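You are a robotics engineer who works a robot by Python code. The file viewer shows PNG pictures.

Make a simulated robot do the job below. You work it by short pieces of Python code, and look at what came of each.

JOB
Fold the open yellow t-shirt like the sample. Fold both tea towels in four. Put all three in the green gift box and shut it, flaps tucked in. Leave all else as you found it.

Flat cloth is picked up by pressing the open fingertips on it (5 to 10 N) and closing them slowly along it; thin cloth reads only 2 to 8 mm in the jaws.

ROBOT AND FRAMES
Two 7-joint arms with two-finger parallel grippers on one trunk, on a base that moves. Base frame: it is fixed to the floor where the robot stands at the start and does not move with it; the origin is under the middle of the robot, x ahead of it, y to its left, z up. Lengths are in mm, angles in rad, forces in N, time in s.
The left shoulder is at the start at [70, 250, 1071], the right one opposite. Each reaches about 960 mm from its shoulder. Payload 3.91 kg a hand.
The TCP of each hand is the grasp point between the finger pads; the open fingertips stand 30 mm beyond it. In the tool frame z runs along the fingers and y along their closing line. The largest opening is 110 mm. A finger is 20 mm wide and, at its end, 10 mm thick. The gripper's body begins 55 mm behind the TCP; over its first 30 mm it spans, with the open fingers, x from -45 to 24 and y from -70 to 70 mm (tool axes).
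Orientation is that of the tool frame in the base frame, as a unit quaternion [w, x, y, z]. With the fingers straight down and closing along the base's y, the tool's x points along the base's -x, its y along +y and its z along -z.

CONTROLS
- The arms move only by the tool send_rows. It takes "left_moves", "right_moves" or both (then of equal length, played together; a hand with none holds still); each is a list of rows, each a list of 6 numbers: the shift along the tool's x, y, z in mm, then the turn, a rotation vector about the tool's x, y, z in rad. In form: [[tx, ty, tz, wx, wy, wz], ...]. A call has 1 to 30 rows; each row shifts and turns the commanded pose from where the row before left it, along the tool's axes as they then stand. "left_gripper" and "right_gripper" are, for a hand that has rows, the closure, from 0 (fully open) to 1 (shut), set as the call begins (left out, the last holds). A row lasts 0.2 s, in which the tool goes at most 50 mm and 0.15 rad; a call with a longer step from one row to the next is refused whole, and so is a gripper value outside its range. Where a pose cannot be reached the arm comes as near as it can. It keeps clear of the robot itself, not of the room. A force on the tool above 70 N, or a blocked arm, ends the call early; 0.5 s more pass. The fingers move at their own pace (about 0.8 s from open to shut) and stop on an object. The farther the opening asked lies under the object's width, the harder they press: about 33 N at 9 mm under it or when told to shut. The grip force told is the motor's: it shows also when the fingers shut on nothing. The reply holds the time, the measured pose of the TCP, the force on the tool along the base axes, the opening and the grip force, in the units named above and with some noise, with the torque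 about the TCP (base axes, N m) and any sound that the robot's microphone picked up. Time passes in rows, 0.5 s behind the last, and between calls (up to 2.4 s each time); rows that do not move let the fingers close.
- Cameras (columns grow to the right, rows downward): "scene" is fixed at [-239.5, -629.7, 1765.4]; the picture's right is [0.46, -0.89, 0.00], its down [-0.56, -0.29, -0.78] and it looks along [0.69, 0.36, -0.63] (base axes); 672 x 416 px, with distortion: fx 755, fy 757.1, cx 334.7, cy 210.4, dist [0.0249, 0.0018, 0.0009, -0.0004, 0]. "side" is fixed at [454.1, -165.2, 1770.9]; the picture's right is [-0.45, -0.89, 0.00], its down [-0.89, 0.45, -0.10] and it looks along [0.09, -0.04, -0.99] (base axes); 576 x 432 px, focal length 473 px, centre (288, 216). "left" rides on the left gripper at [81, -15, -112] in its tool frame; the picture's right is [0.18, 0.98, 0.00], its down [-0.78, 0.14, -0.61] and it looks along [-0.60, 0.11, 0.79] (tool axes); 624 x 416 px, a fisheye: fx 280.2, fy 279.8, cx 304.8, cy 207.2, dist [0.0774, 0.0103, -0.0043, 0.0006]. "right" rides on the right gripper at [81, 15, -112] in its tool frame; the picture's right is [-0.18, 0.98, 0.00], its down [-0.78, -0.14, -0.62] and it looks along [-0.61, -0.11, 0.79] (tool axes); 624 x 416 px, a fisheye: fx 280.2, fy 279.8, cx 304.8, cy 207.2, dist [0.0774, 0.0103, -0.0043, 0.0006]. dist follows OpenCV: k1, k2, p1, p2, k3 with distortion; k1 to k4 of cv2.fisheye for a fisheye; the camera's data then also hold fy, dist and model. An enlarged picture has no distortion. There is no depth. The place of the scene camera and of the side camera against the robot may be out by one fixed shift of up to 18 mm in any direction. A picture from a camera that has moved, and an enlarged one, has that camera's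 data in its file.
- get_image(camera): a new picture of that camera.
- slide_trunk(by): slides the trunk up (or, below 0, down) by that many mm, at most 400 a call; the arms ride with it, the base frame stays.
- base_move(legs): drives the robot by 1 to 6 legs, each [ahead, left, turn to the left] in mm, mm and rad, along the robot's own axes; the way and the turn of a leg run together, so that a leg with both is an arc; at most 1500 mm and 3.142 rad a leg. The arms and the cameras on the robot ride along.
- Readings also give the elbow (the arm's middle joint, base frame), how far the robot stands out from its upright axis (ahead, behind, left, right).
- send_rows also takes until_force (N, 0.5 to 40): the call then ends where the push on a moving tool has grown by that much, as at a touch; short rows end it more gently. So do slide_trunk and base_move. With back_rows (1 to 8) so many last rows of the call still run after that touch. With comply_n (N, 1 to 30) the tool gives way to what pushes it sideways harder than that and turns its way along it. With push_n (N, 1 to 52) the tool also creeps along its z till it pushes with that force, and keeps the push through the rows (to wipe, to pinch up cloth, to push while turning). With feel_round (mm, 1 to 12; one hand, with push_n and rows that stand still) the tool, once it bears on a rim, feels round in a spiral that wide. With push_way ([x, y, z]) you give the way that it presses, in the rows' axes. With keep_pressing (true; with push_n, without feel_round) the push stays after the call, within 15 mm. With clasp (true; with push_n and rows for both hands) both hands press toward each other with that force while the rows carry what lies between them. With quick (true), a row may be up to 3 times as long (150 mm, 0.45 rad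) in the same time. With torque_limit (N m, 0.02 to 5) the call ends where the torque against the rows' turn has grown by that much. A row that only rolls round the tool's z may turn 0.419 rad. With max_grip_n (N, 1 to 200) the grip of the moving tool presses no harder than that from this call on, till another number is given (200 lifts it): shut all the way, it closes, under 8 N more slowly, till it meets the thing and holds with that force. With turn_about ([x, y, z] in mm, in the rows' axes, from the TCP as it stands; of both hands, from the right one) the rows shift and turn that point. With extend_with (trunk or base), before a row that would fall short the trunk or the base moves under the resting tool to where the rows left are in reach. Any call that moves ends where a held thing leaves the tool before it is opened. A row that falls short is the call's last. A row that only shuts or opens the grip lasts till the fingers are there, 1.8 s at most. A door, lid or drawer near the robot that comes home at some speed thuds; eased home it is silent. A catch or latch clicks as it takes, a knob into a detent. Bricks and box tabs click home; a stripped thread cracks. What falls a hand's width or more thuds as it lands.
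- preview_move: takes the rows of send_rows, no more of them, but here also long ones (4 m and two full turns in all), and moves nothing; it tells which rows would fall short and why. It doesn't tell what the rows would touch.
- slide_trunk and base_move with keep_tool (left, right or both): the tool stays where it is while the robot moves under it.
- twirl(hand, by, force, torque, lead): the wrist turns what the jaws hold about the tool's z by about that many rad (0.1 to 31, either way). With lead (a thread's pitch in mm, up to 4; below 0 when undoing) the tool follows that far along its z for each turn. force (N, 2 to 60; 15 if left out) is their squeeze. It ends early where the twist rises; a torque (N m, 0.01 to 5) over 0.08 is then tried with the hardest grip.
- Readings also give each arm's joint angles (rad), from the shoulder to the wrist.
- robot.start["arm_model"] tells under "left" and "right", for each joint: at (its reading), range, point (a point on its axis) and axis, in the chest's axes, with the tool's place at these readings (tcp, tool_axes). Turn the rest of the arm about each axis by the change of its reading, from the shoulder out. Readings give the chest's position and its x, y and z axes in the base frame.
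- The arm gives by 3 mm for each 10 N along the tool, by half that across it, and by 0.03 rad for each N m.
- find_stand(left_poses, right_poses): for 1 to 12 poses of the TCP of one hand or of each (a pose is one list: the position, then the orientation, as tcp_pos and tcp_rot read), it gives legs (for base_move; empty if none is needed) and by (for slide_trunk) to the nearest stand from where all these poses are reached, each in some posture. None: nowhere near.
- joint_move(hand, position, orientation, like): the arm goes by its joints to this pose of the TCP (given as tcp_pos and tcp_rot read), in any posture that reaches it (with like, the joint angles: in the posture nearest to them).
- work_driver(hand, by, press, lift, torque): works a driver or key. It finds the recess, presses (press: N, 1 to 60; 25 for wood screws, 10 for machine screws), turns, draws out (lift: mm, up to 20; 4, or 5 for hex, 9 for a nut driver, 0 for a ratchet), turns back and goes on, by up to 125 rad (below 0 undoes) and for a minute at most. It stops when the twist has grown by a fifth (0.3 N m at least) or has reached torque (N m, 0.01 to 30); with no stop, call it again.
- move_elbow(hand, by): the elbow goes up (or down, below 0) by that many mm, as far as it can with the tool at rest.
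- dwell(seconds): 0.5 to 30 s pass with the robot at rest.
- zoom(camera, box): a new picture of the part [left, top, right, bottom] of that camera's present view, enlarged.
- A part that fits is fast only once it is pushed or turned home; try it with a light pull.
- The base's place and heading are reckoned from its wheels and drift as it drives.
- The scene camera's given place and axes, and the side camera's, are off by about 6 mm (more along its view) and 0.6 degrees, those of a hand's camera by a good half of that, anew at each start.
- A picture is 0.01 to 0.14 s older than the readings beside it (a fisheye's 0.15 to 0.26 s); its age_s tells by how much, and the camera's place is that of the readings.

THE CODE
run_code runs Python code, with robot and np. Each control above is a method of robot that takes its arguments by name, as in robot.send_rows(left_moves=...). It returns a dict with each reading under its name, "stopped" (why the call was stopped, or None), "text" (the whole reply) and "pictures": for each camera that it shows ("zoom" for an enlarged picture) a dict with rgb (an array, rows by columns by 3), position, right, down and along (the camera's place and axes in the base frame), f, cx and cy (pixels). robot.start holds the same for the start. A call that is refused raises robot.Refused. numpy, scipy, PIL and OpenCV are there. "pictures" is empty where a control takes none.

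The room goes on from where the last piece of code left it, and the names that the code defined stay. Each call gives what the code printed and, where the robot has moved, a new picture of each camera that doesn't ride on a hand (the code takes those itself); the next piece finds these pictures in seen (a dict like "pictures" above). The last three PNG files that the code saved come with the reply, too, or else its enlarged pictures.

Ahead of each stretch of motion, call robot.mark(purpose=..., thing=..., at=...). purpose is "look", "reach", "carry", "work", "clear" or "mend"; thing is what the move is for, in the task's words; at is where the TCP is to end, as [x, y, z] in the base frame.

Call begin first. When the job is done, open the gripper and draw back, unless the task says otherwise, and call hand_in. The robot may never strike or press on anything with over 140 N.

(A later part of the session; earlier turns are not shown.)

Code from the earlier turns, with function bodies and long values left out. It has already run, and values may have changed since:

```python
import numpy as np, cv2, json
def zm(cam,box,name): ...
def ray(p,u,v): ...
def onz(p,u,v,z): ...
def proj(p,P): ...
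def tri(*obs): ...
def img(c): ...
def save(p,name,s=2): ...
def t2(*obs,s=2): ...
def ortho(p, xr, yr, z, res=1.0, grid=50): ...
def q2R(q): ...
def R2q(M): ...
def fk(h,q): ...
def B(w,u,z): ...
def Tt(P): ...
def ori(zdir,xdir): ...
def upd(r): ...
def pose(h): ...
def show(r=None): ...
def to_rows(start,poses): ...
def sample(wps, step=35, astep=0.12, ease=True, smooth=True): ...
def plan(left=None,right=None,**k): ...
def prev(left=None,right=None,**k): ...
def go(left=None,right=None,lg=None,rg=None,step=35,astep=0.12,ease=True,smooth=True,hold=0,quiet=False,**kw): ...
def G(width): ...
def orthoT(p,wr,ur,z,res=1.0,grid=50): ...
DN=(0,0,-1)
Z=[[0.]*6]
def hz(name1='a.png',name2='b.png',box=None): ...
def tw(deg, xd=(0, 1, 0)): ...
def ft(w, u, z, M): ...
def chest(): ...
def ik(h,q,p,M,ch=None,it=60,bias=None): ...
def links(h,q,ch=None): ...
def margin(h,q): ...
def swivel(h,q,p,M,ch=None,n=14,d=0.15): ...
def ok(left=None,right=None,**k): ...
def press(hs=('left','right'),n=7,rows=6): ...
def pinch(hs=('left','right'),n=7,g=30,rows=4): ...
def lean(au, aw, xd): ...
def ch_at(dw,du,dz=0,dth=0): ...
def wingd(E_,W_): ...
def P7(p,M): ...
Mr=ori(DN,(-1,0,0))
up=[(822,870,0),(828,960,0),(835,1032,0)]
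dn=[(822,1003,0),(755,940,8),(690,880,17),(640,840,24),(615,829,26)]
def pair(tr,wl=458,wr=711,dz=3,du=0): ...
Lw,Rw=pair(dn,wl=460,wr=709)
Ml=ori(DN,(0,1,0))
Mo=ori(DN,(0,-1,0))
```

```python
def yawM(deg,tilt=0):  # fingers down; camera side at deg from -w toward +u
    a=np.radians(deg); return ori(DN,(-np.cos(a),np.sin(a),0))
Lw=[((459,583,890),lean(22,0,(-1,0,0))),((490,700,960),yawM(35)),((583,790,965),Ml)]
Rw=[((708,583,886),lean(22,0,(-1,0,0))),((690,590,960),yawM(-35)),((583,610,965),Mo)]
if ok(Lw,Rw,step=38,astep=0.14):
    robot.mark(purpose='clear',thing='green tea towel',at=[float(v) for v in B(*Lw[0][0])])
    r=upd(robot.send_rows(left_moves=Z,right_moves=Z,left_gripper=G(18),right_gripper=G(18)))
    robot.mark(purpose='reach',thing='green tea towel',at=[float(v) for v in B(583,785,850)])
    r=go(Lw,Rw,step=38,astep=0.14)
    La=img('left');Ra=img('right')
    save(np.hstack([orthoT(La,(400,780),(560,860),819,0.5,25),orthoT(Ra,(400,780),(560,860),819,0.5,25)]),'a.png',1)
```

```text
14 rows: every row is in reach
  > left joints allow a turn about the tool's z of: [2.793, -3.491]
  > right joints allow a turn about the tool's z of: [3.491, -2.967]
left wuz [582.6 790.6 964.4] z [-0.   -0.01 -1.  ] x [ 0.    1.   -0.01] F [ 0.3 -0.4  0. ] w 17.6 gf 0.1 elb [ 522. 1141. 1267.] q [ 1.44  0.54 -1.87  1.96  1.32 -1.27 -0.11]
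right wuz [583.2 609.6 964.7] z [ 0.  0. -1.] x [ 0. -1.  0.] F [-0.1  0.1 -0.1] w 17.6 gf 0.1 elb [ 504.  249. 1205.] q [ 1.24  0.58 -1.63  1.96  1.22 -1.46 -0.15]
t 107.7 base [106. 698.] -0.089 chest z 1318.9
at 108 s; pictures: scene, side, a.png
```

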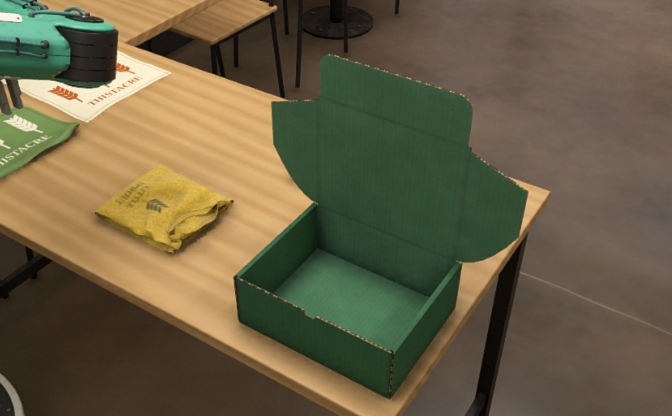

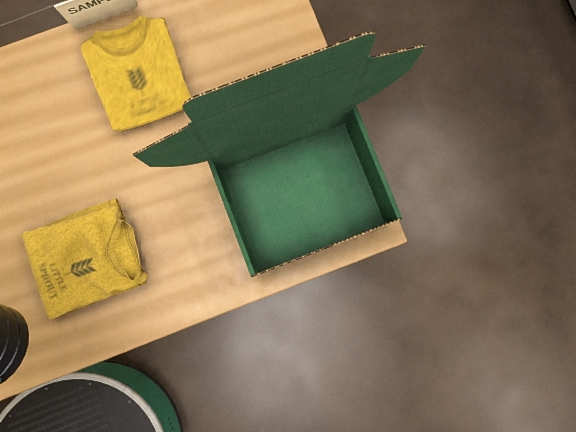

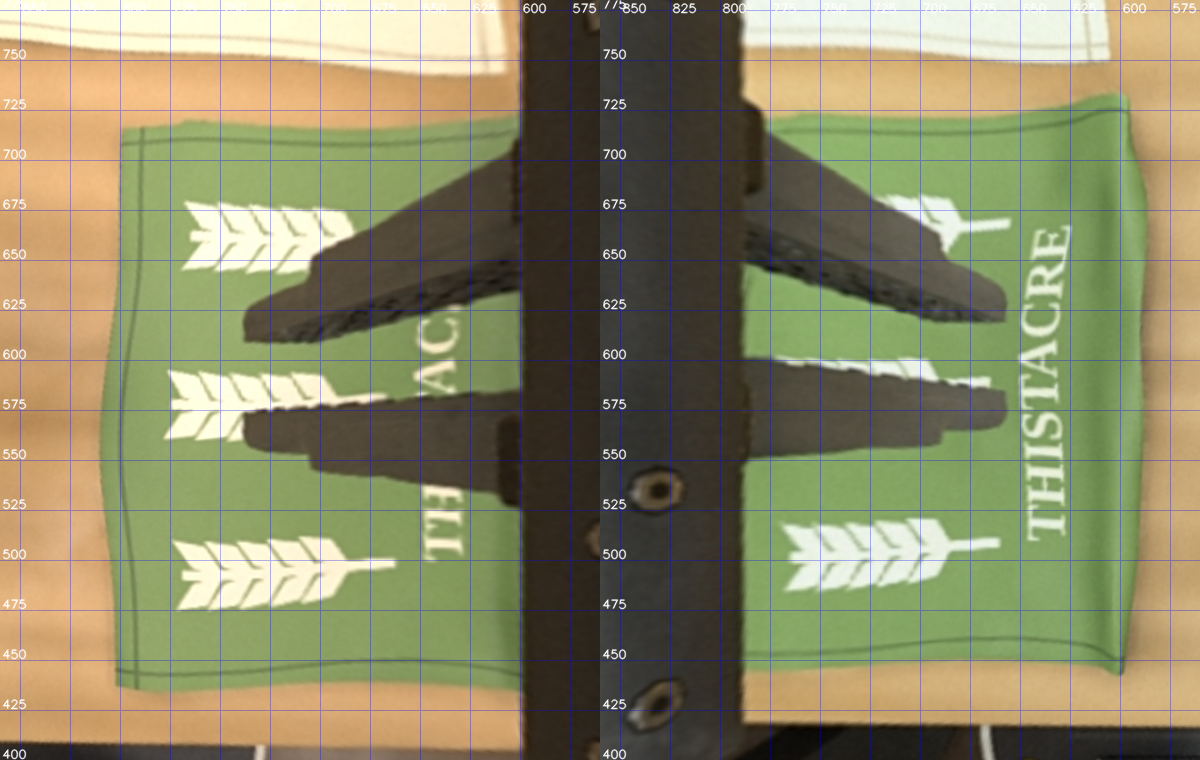

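```python
Lw=[((578,773,856),Ml)];Rw=[((582,607,854),Mo)]
if ok(Lw,Rw):
    r=go(Lw,Rw,lg=G(38),rg=G(38),step=38,quiet=True)
    press()
    pinch(g=20)
    hz(box=[130,20,490,310])
```

```text
5 rows: every row is in reach
  > left_mean force: [0.24, 0.42, 3.73]
  > right_mean force: [0.53, -0.44, 3.62]
  > left joints allow a turn about the tool's z of: [2.967, -4.189]
  > right joints allow a turn about the tool's z of: [4.189, -2.967]
left wuz [579.1 772.9 849.9] z [ 0. -0. -1.] x [ 0.  1. -0.] F [-1.5  0.5  8.4] w 37.6 gf 0.3 elb [ 524. 1104. 1201.] q [ 1.26  0.44 -1.95  1.77  1.16 -1.14 -0.1 ]
right wuz [582.  606.7 847.5] z [-0.  0. -1.] x [ 0. -1. -0.] F [ 1.  -0.1  7.4] w 37.6 gf 0.0 elb [ 489.  265. 1151.] q [ 1.09  0.53 -1.72  1.78  1.06 -1.29 -0.21]
t 110.8 base [106. 698.] -0.089 chest z 1318.8
  > left_mean force: [0.03, -1.07, 6.73]
  > right_mean force: [-0.33, 0.3, 6.88]
  > left joints allow a turn about the tool's z of: [2.967, -4.189]
  > right joints allow a turn about the tool's z of: [4.189, -2.967]
left wuz [579.1 772.3 850.2] z [ 0.01  0.   -1.  ] x [-0.  1.  0.] F [ 0.2 -1.6  6. ] w 2.1 gf 20.7 elb [ 524. 1103. 1201.] q [ 1.26  0.44 -1.95  1.77  1.15 -1.15 -0.09]
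right wuz [581.3 607.6 848. ] z [-0.  0. -1.] x [ 0. -1. -0.] F [-0.4  0.5  6.8] w 6.0 gf 20.7 elb [ 489.  265. 1151.] q [ 1.08  0.53 -1.72  1.79  1.05 -1.29 -0.2 ]
t 113.2 base [106. 698.] -0.089 chest z 1318.7
at 113 s; pictures: scene, side, a.png, b.png
```

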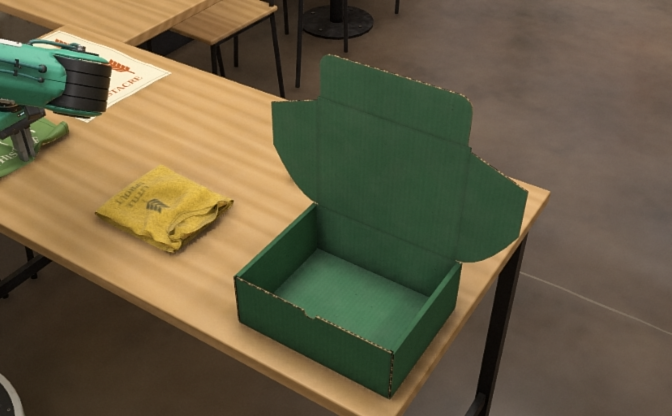

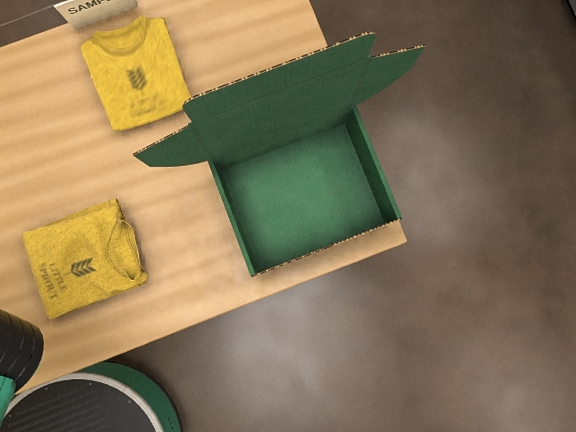

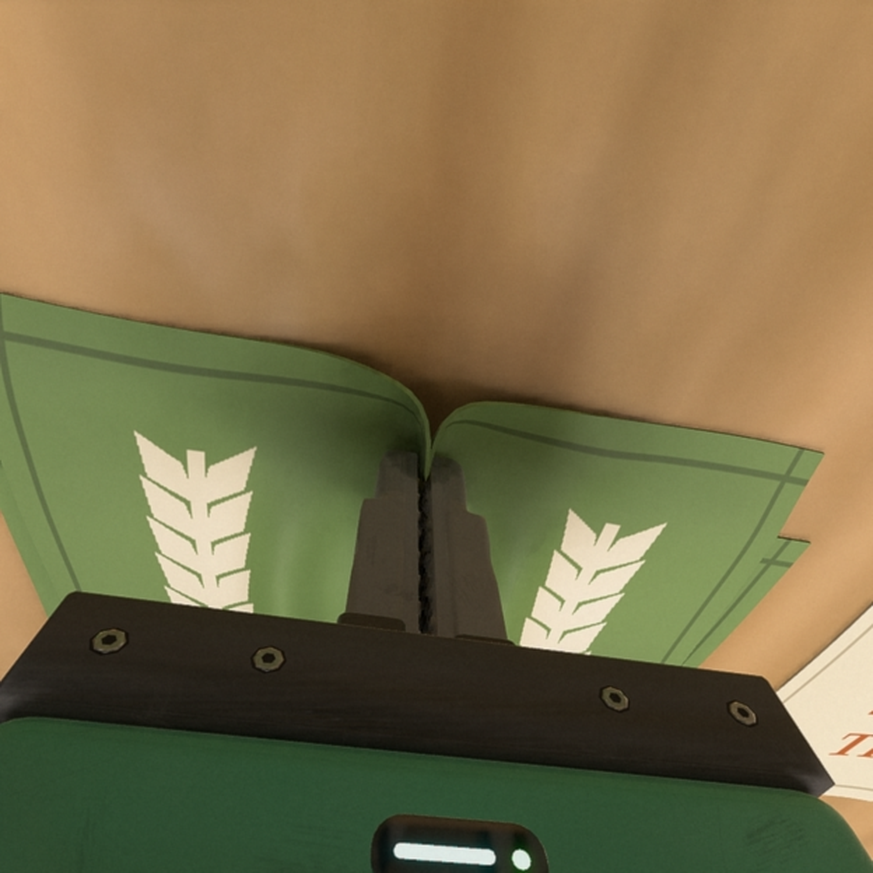

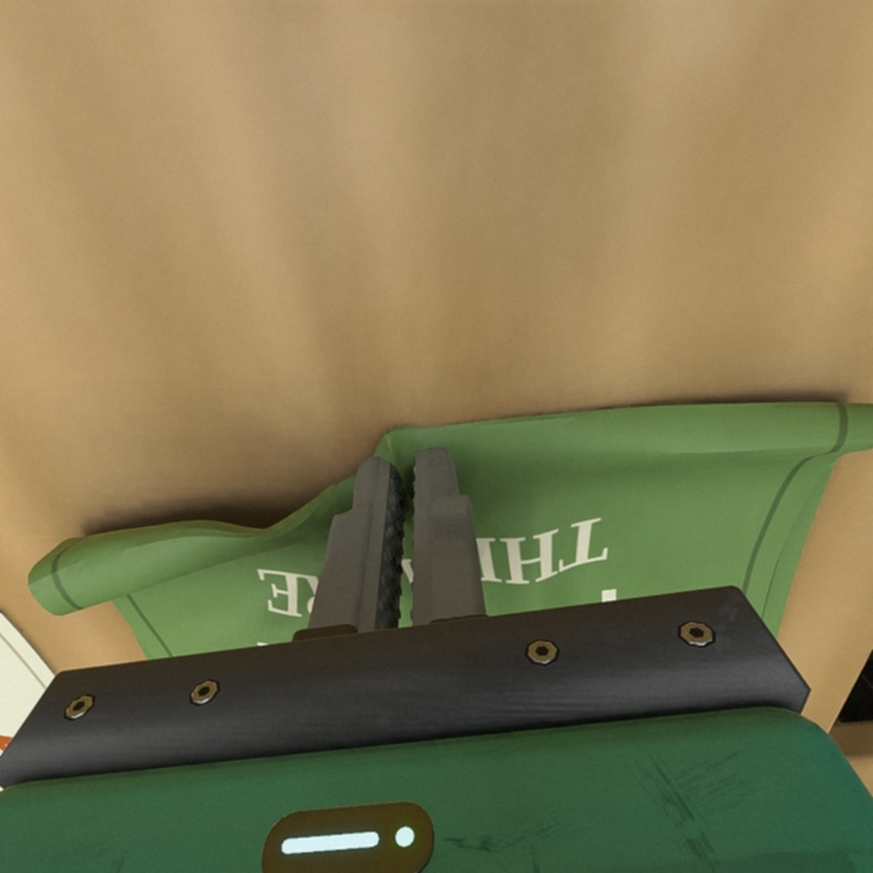

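```python
La=img('left');Ra=img('right')
save(np.hstack([orthoT(La,(400,780),(680,860),819,0.4,25),orthoT(Ra,(400,780),(560,720),819,0.4,25)]),'a.png',1)
p=zm('scene',[0,100,110,190],'b.png'); save(p,'b.png',1.6)
p=zm('left',[240,110,380,230],'c.png'); save(p,'c.png',1.4)
```

```text
at 113 s; pictures: a.png, b.png, c.png
```

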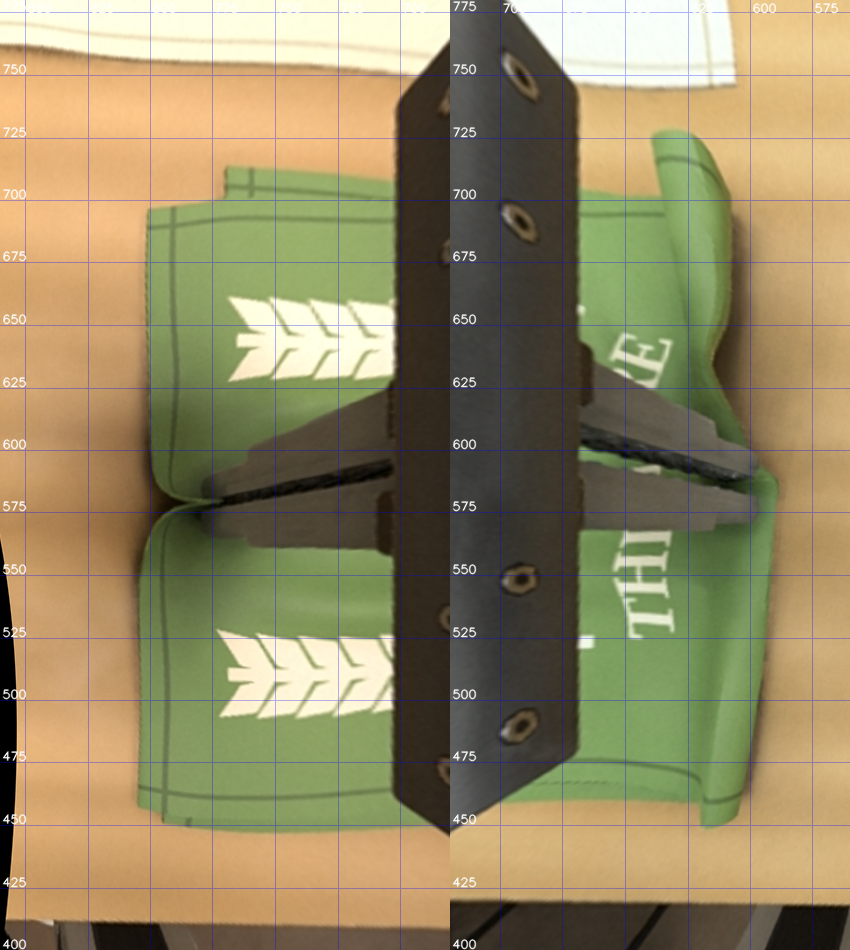

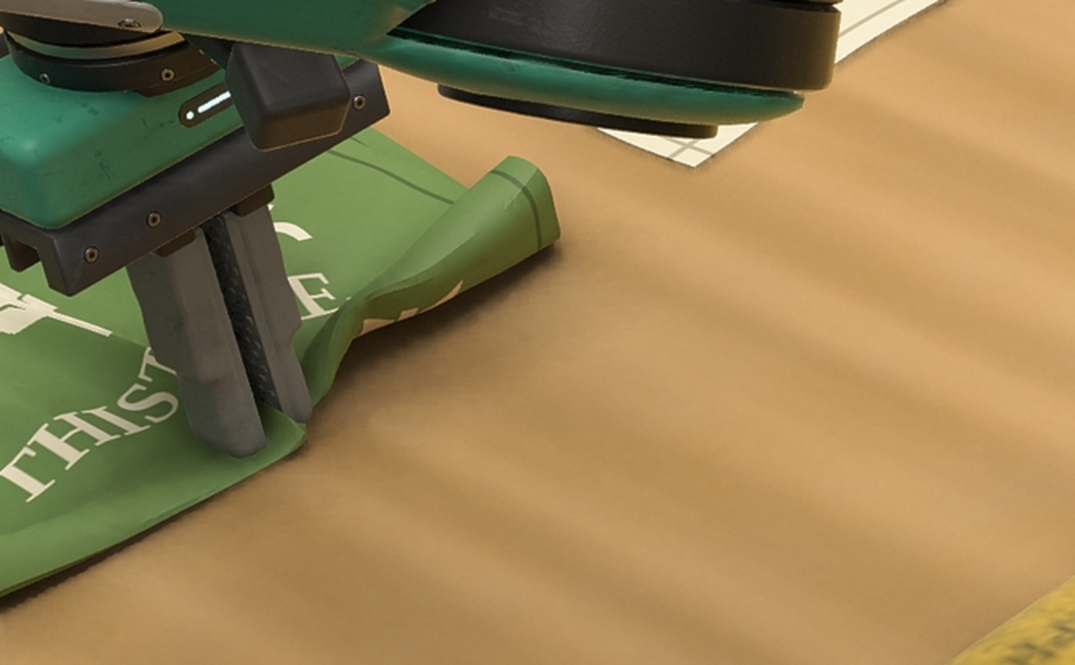

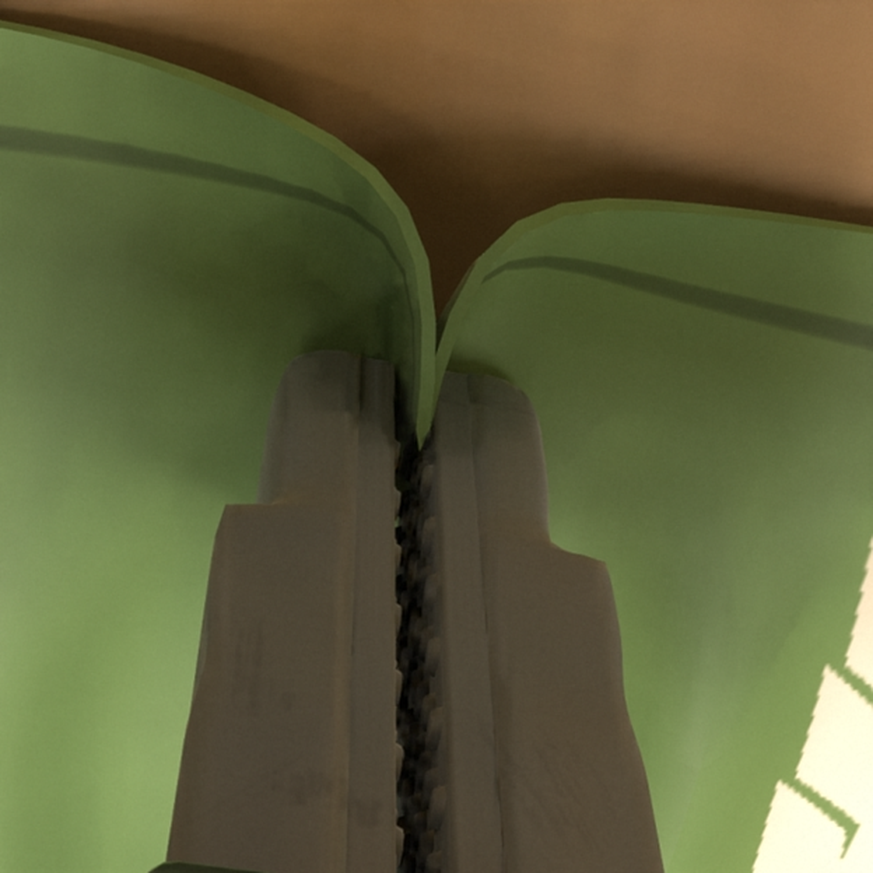

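```python
robot.mark(purpose='mend',thing='green tea towel',at=[float(v) for v in B(457,600,850)])
r=upd(robot.send_rows(left_moves=Z*3,right_moves=Z*3,left_gripper=G(40),right_gripper=G(40),push_n=5)); show(r)
Lw=[((579,775,900),Ml),((520,800,950),yawM(45)),((460,760,965),Mr)]
Rw=[((581,605,900),Mo),((660,620,950),yawM(-45)),((708,760,965),Mr)]
if ok(Lw,Rw,step=38,astep=0.14):
    r=go(Lw,Rw,step=38,astep=0.14,quiet=True)
    r=upd(robot.base_move(legs=[[0,-158,0]])); show(r)
    La=img('left');Ra=img('right')
    save(np.hstack([orthoT(La,(400,780),(560,860),822,0.5,25),orthoT(Ra,(400,780),(560,860),822,0.5,25)]),'a.png',1)
    p=zm('left',[220,40,460,240],'b.png'); save(p,'b.png',1.4)
    p=zm('right',[200,0,440,200],'c.png'); save(p,'c.png',1.4)
```

```text
> left_mean force: [1.29, -0.83, 5.82]
  > right_mean force: [1.47, 0.32, 4.51]
  > left joints allow a turn about the tool's z of: [2.967, -4.189]
  > right joints allow a turn about the tool's z of: [4.189, -2.967]
left wuz [579.4 772.9 850.2] z [ 0. -0. -1.] x [-0.  1. -0.] F [ 0.9 -1.2  4.2] w 39.8 gf 0.0 elb [ 524. 1105. 1201.] q [ 1.26  0.44 -1.95  1.78  1.15 -1.15 -0.09]
right wuz [582.3 607.1 847.9] z [-0.  0. -1.] x [-0. -1. -0.] F [1.5 0.3 4.3] w 39.6 gf 0.1 elb [ 489.  264. 1151.] q [ 1.08  0.53 -1.72  1.79  1.05 -1.29 -0.21]
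t 114.2 base [106. 698.] -0.089 chest z 1318.7
14 rows: every row is in reach
left wuz [460.4 605.3 963.5] z [-0.    0.01 -1.  ] x [-1.    0.01  0.  ] F [ 0.2 -0.1 -0.1] w 40.0 gf 0.1 elb [ 509.  970. 1185.] q [ 1.2   0.5  -1.73  2.22  1.11 -1.52  1.76]
right wuz [707.7 604.9 962.6] z [-0.   -0.01 -1.  ] x [-1.  0.  0.] F [-0.2 -0.4  0. ] w 40.0 gf 0.1 elb [ 545.  271. 1166.] q [ 1.17  0.11 -1.42  1.32  1.16 -1.57  1.18]
t 119.5 base [102. 549.] -0.096 chest z 1319.7
at 119 s; pictures: scene, side, a.png, b.png, c.png
```

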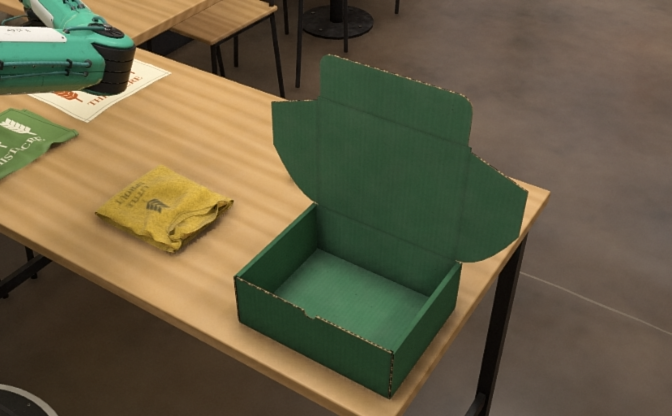

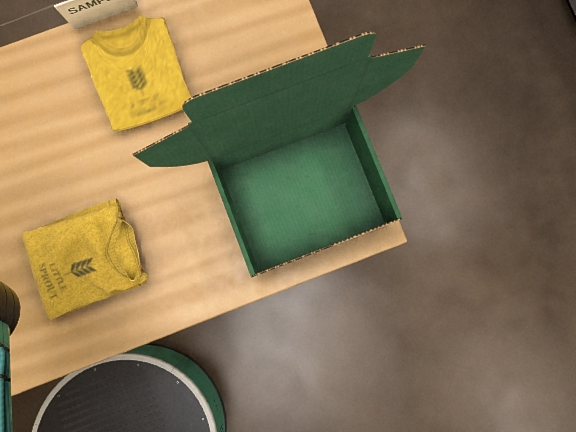

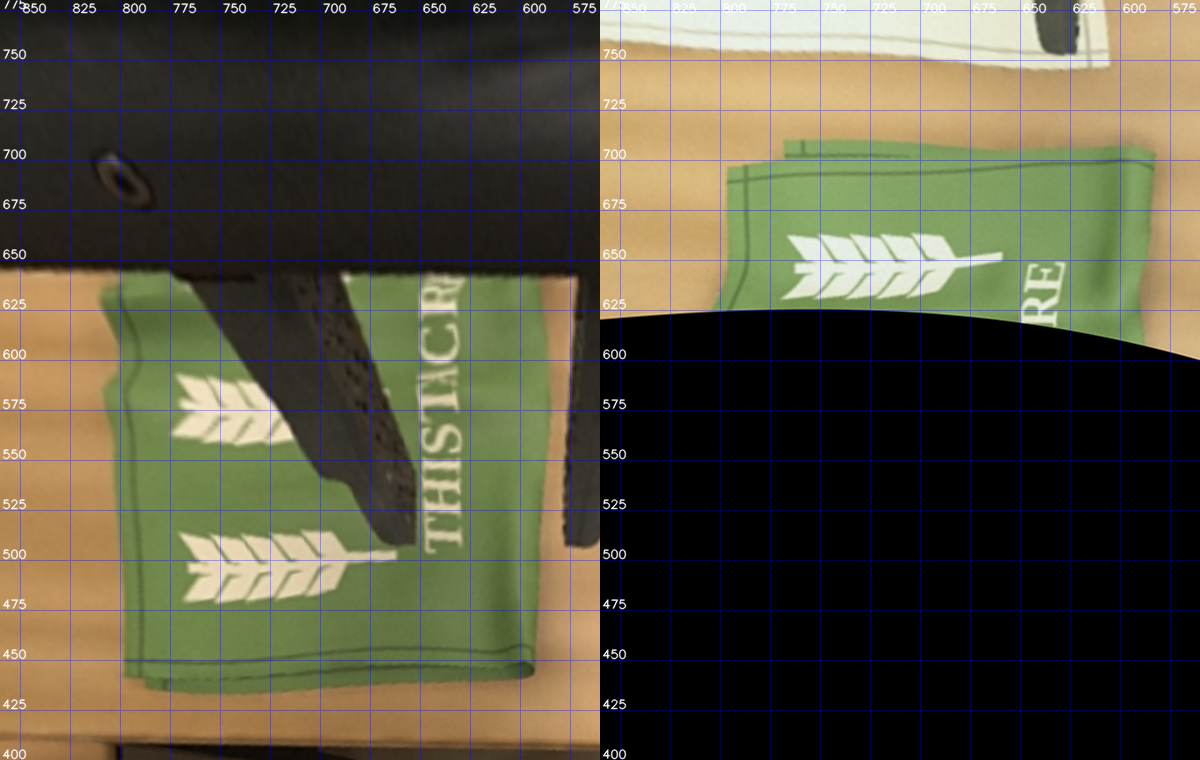

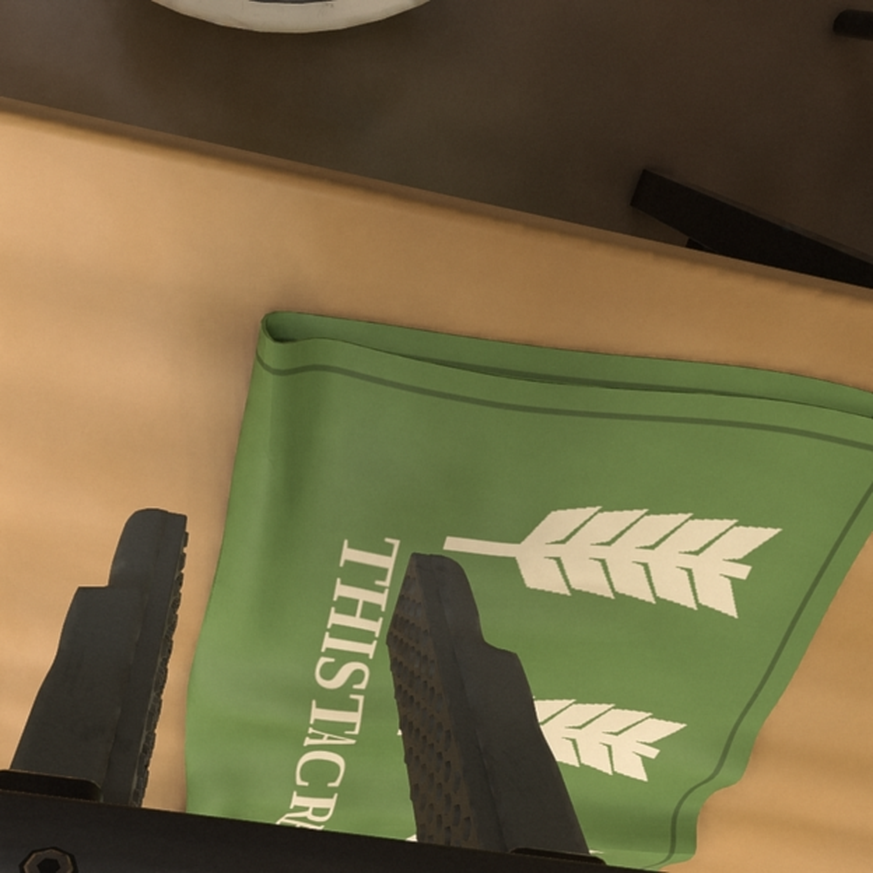

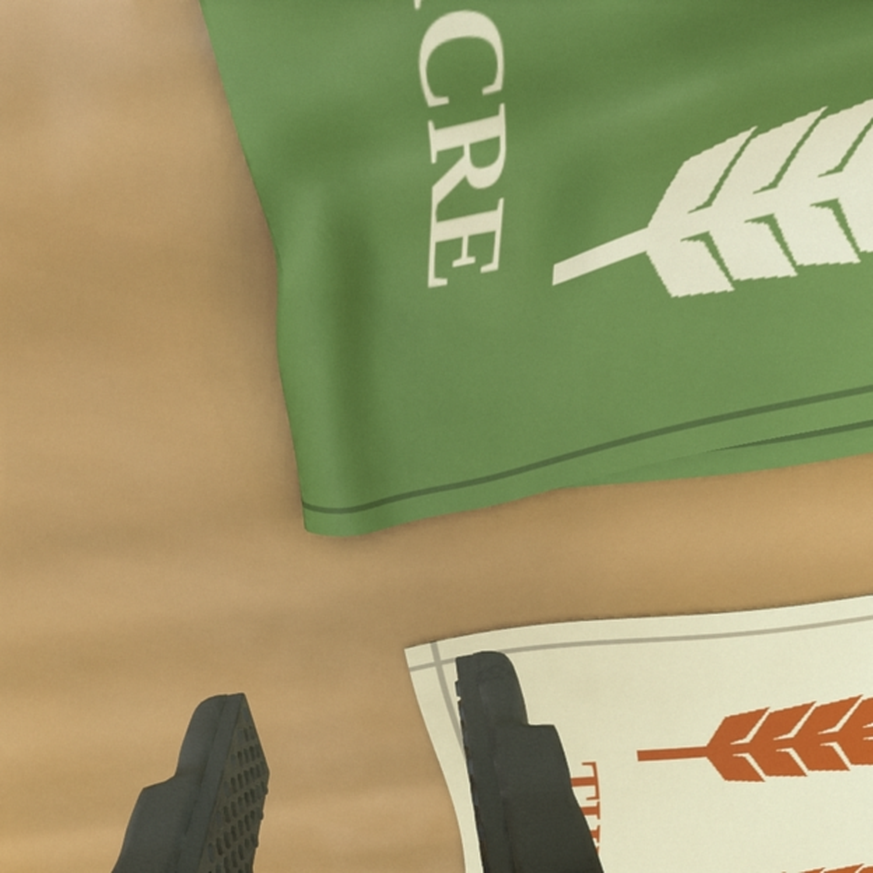

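```python
Mlp=lean(-4,0,(0,1,0)); Mop=lean(4,0,(0,-1,0))
Lw=[((520,730,960),yawM(40)),((700,765,905),Mlp)]
Rw=[((690,580,955),yawM(-45)),((650,615,905),Mop)]
robot.mark(purpose='mend',thing='green tea towel',at=[float(v) for v in B(710,755,849)])
if ok(Lw,Rw,step=38,astep=0.14):
    r=go(Lw,Rw,lg=1,rg=G(60),step=38,astep=0.14)
    La=img('left');Ra=img('right')
    save(np.hstack([orthoT(La,(560,780),(660,860),819,0.3,25),orthoT(Ra,(560,780),(560,740),819,0.3,25)]),'a.png',1)
```

```text
13 rows: every row is in reach
  > left joints allow a turn about the tool's z of: [2.269, -3.665]
  > right joints allow a turn about the tool's z of: [3.84, -2.793]
left wuz [699.6 765.5 903.9] z [ 0.   -0.07 -1.  ] x [-0.    1.   -0.07] F [ 0.1 -0.1  0. ] w 0.0 gf 22.5 elb [ 482. 1042. 1246.] q [ 1.35  0.71 -1.84  1.6   1.42 -1.11 -0.64]
right wuz [649.5 615.7 904.8] z [-0.    0.07 -1.  ] x [-0.01 -1.   -0.07] F [0.5 0.1 0.2] w 60.0 gf 0.0 elb [ 542.  251. 1162.] q [ 1.17  0.17 -1.62  1.46  1.2  -1.34 -0.24]
t 123.2 base [102. 549.] -0.096 chest z 1318.9
at 123 s; pictures: scene, side, a.png
```

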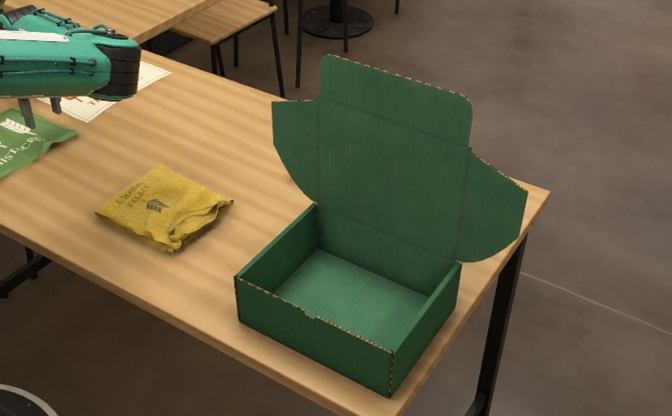

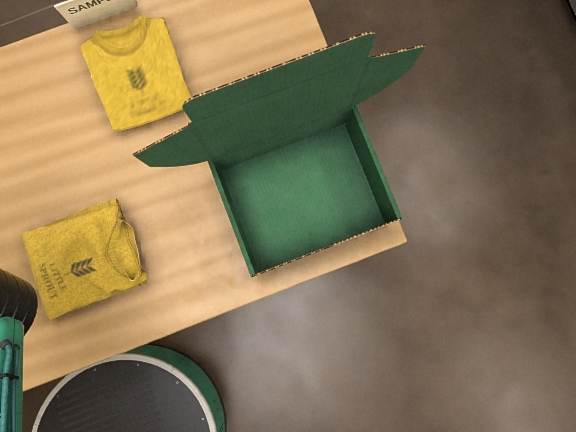

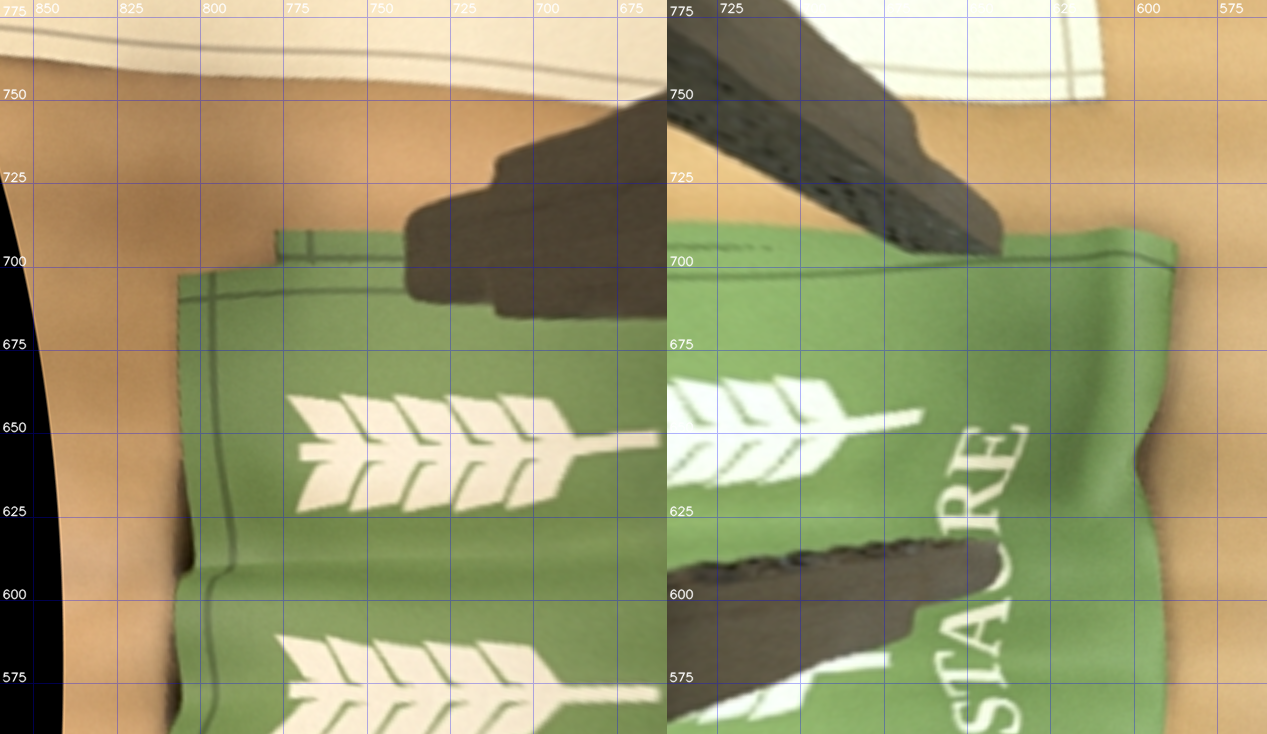

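```python
Lw=[ft(711.5,764,826,Mlp)]; Rw=[ft(652,632,826,Mop)]
if ok(Lw,Rw):
    r=go(Lw,Rw,step=25,quiet=True)
    r=upd(robot.send_rows(left_moves=Z*4,push_n=7,keep_pressing=True)); show(r)
    r=upd(robot.send_rows(right_moves=Z*4,push_n=3)); show(r)
    hz(box=[150,40,470,300])
```

```text
3 rows: every row is in reach
  > left_mean force: [0.13, 0.22, 2.39]
  > left_still pressing with: 7
  > right_mean force: [-0.03, 0.08, -0.1]
  > left joints allow a turn about the tool's z of: [2.269, -3.665]
left wuz [711.5 765.6 849.6] z [ 0.   -0.07 -1.  ] x [-0.    1.   -0.07] F [-0.2  1.2  8.6] w 0.0 gf 22.9 elb [ 488. 1022. 1214.] q [ 1.26  0.64 -1.84  1.46  1.4  -1.04 -0.69]
right wuz [651.7 629.5 856.6] z [ 0.01  0.07 -1.  ] x [ 0.   -1.   -0.07] F [-0.1  0.1 -0.1] w 60.0 gf 0.0 elb [ 532.  275. 1138.] q [ 1.1   0.1  -1.65  1.33  1.15 -1.28 -0.28]
t 125.5 base [102. 549.] -0.096 chest z 1319.1
  > left_mean force: [-0.44, 1.45, 8.18]
  > left_still pressing with: 7
  > right_mean force: [-0.07, -0.25, 0.09]
  > right joints allow a turn about the tool's z of: [3.84, -2.793]
left wuz [711.6 765.5 849.6] z [ 0.   -0.07 -1.  ] x [-0.    1.   -0.07] F [-0.4  1.5  7.5] w 0.0 gf 22.6 elb [ 488. 1022. 1214.] q [ 1.26  0.64 -1.84  1.46  1.4  -1.04 -0.69]
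right wuz [652.1 630.2 852. ] z [ 0.01  0.07 -1.  ] x [ 0.01 -1.   -0.07] F [ 0.3 -0.2  0.3] w 60.0 gf 0.1 elb [ 532.  276. 1136.] q [ 1.1   0.1  -1.65  1.32  1.15 -1.28 -0.28]
t 126.5 base [102. 549.] -0.096 chest z 1318.9
at 127 s; pictures: scene, side, a.png, b.png
```

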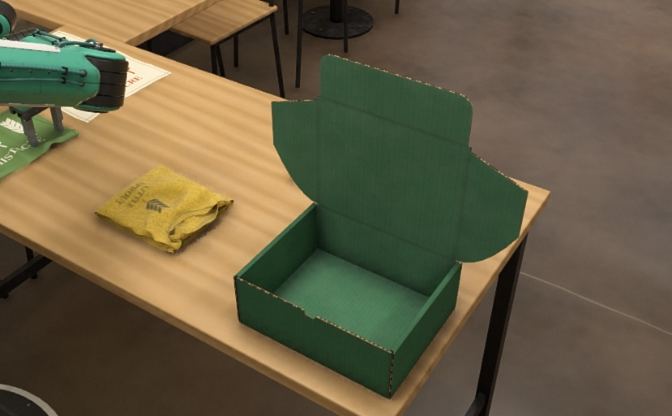

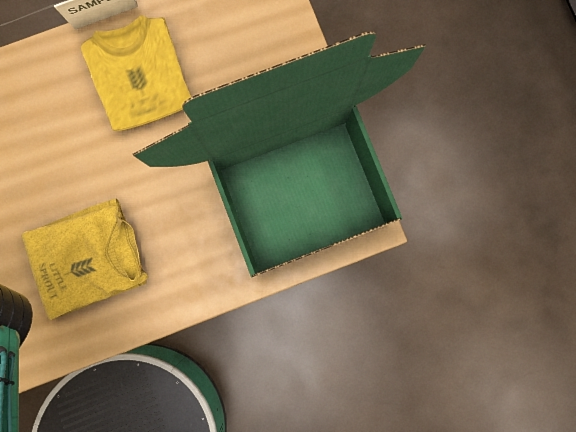

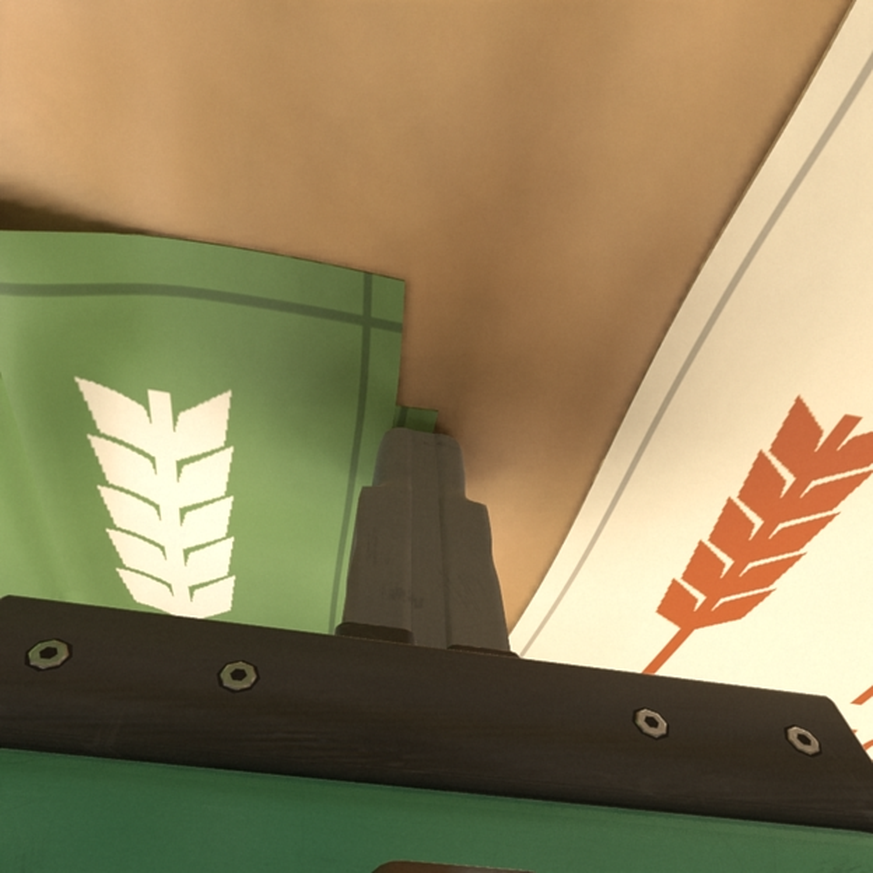

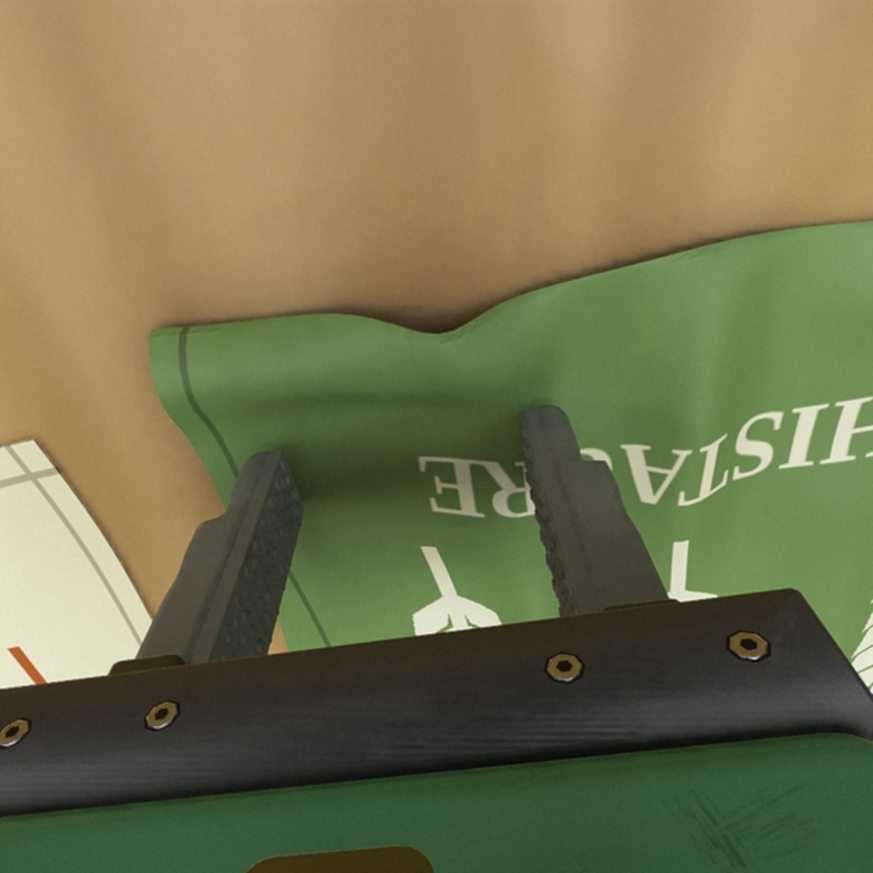

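```python
M=pose('right')[1]; d=M.T@B(0,-5.6,0)
r=upd(robot.send_rows(right_moves=Z*4+[[*map(float,d),0,0,0]]*5,push_n=3)); show(r)
La=img('left');Ra=img('right')
save(np.hstack([orthoT(La,(420,780),(700,860),819,0.4,25),orthoT(Ra,(420,780),(520,700),819,0.4,25)]),'a.png',1)
p=zm('scene',[0,90,130,190],'b.png'); save(p,'b.png',1.6)
```

```text
> left_still pressing with: 7
  > right joints allow a turn about the tool's z of: [3.84, -2.793]
left wuz [711.4 762.8 849.8] z [-0.   -0.07 -1.  ] x [-0.    1.   -0.07] F [ 0.1 -4.2  6.1] w 0.0 gf 22.6 elb [ 488. 1021. 1213.] q [ 1.26  0.64 -1.84  1.46  1.4  -1.04 -0.69]
right wuz [651.7 605.1 848.7] z [ 0.01  0.08 -1.  ] x [ 0.01 -1.   -0.08] F [0.4 6.7 2.9] w 60.0 gf 0.0 elb [ 529.  251. 1134.] q [ 1.09  0.16 -1.65  1.38  1.14 -1.26 -0.3 ]
t 128.7 base [102. 549.] -0.096 chest z 1318.9
at 129 s; pictures: scene, side, a.png, b.png
```

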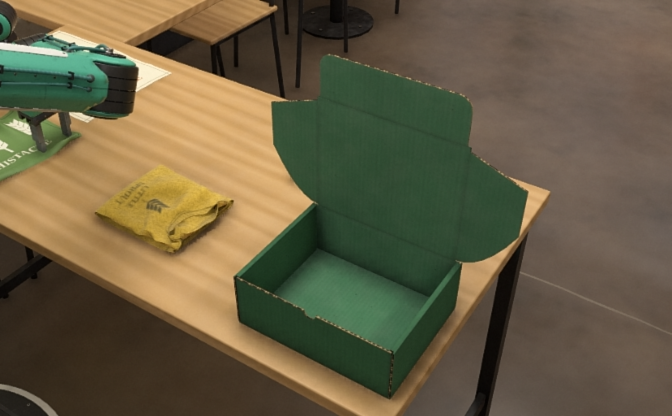

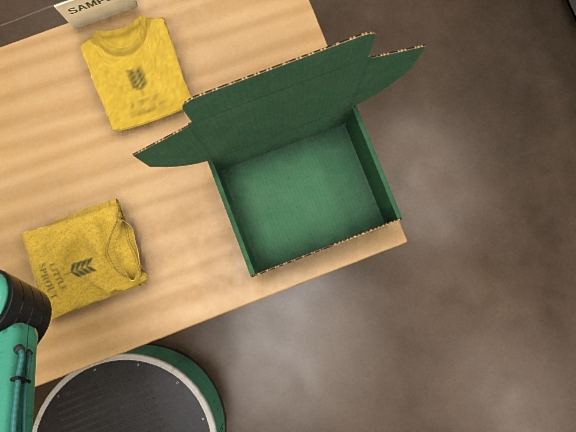

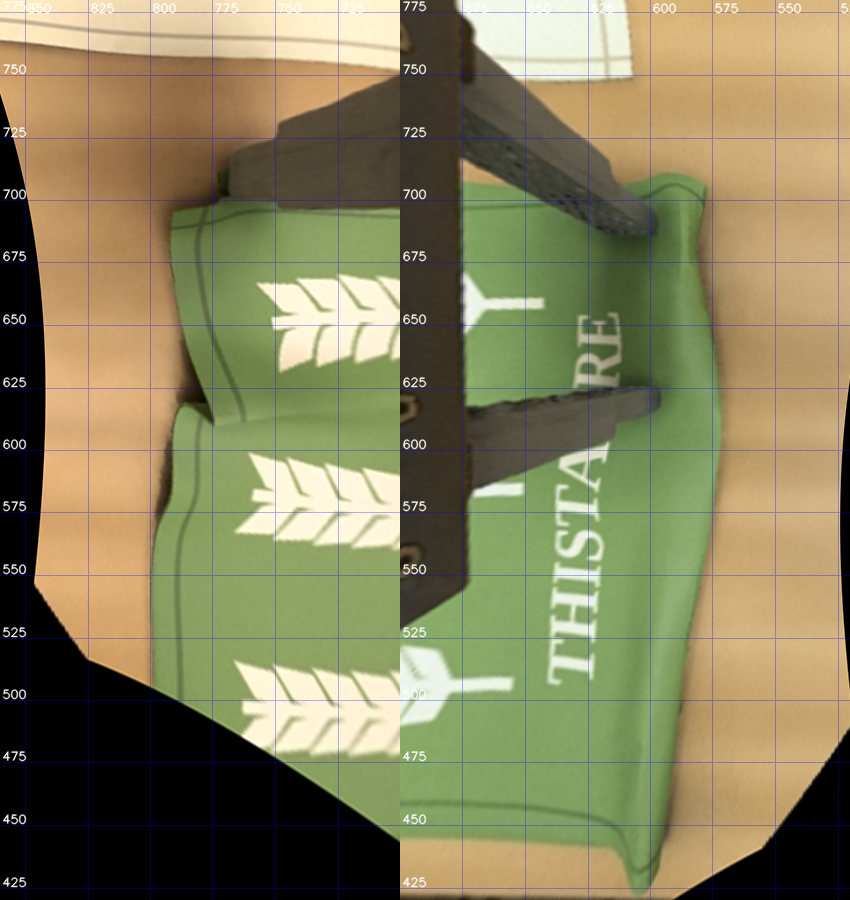

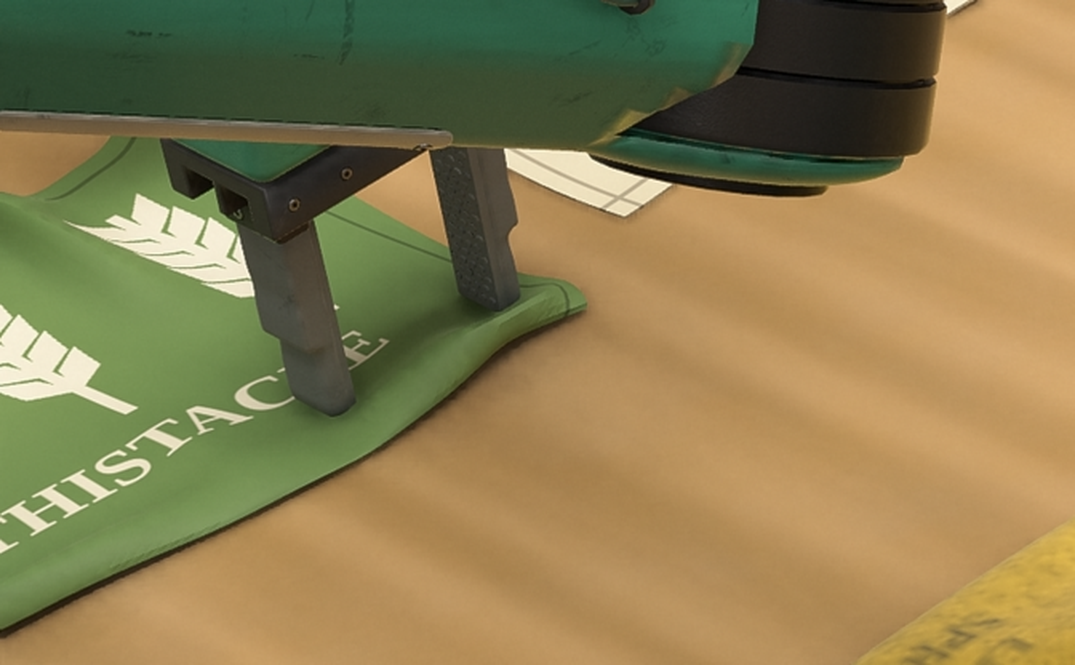

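```python
Lw=[ft(711,764,850,Mlp),ft(640,750,905,Mlp),ft(580,748,900,Mlp)]
Rw=[ft(652,607,850,Mop),ft(615,597,905,Mop),ft(580,595,900,Mop)]
robot.mark(purpose='reach',thing='green tea towel',at=[float(v) for v in B(577,745,850)])
if ok(Lw,Rw):
    r=go(Lw,Rw,rg=G(38),step=30)
    La=img('left');Ra=img('right')
    save(np.hstack([orthoT(La,(400,780),(660,860),819,0.4,25),orthoT(Ra,(400,780),(540,740),819,0.4,25)]),'a.png',1)
    p=zm('left',[150,30,470,260],'b.png'); save(p,'b.png',1.4)
```

```text
7 rows: every row is in reach
  > left joints allow a turn about the tool's z of: [2.793, -3.491]
  > right joints allow a turn about the tool's z of: [3.665, -2.967]
left wuz [580.3 752.5 926.5] z [-0.   -0.07 -1.  ] x [-0.    1.   -0.07] F [ 0.2 -0.1  0.1] w 0.0 gf 23.1 elb [ 444. 1084. 1251.] q [ 1.34  0.85 -1.86  2.    1.25 -1.16 -0.34]
right wuz [581.2 590.8 927.8] z [ 0.    0.06 -1.  ] x [-0.01 -1.   -0.06] F [ 0.4 -0.1  0.2] w 37.9 gf 0.1 elb [ 535.  212. 1162.] q [ 1.16  0.26 -1.63  1.74  1.15 -1.42 -0.06]
t 130.9 base [102. 549.] -0.096 chest z 1319.8
at 131 s; pictures: scene, side, a.png, b.png
```

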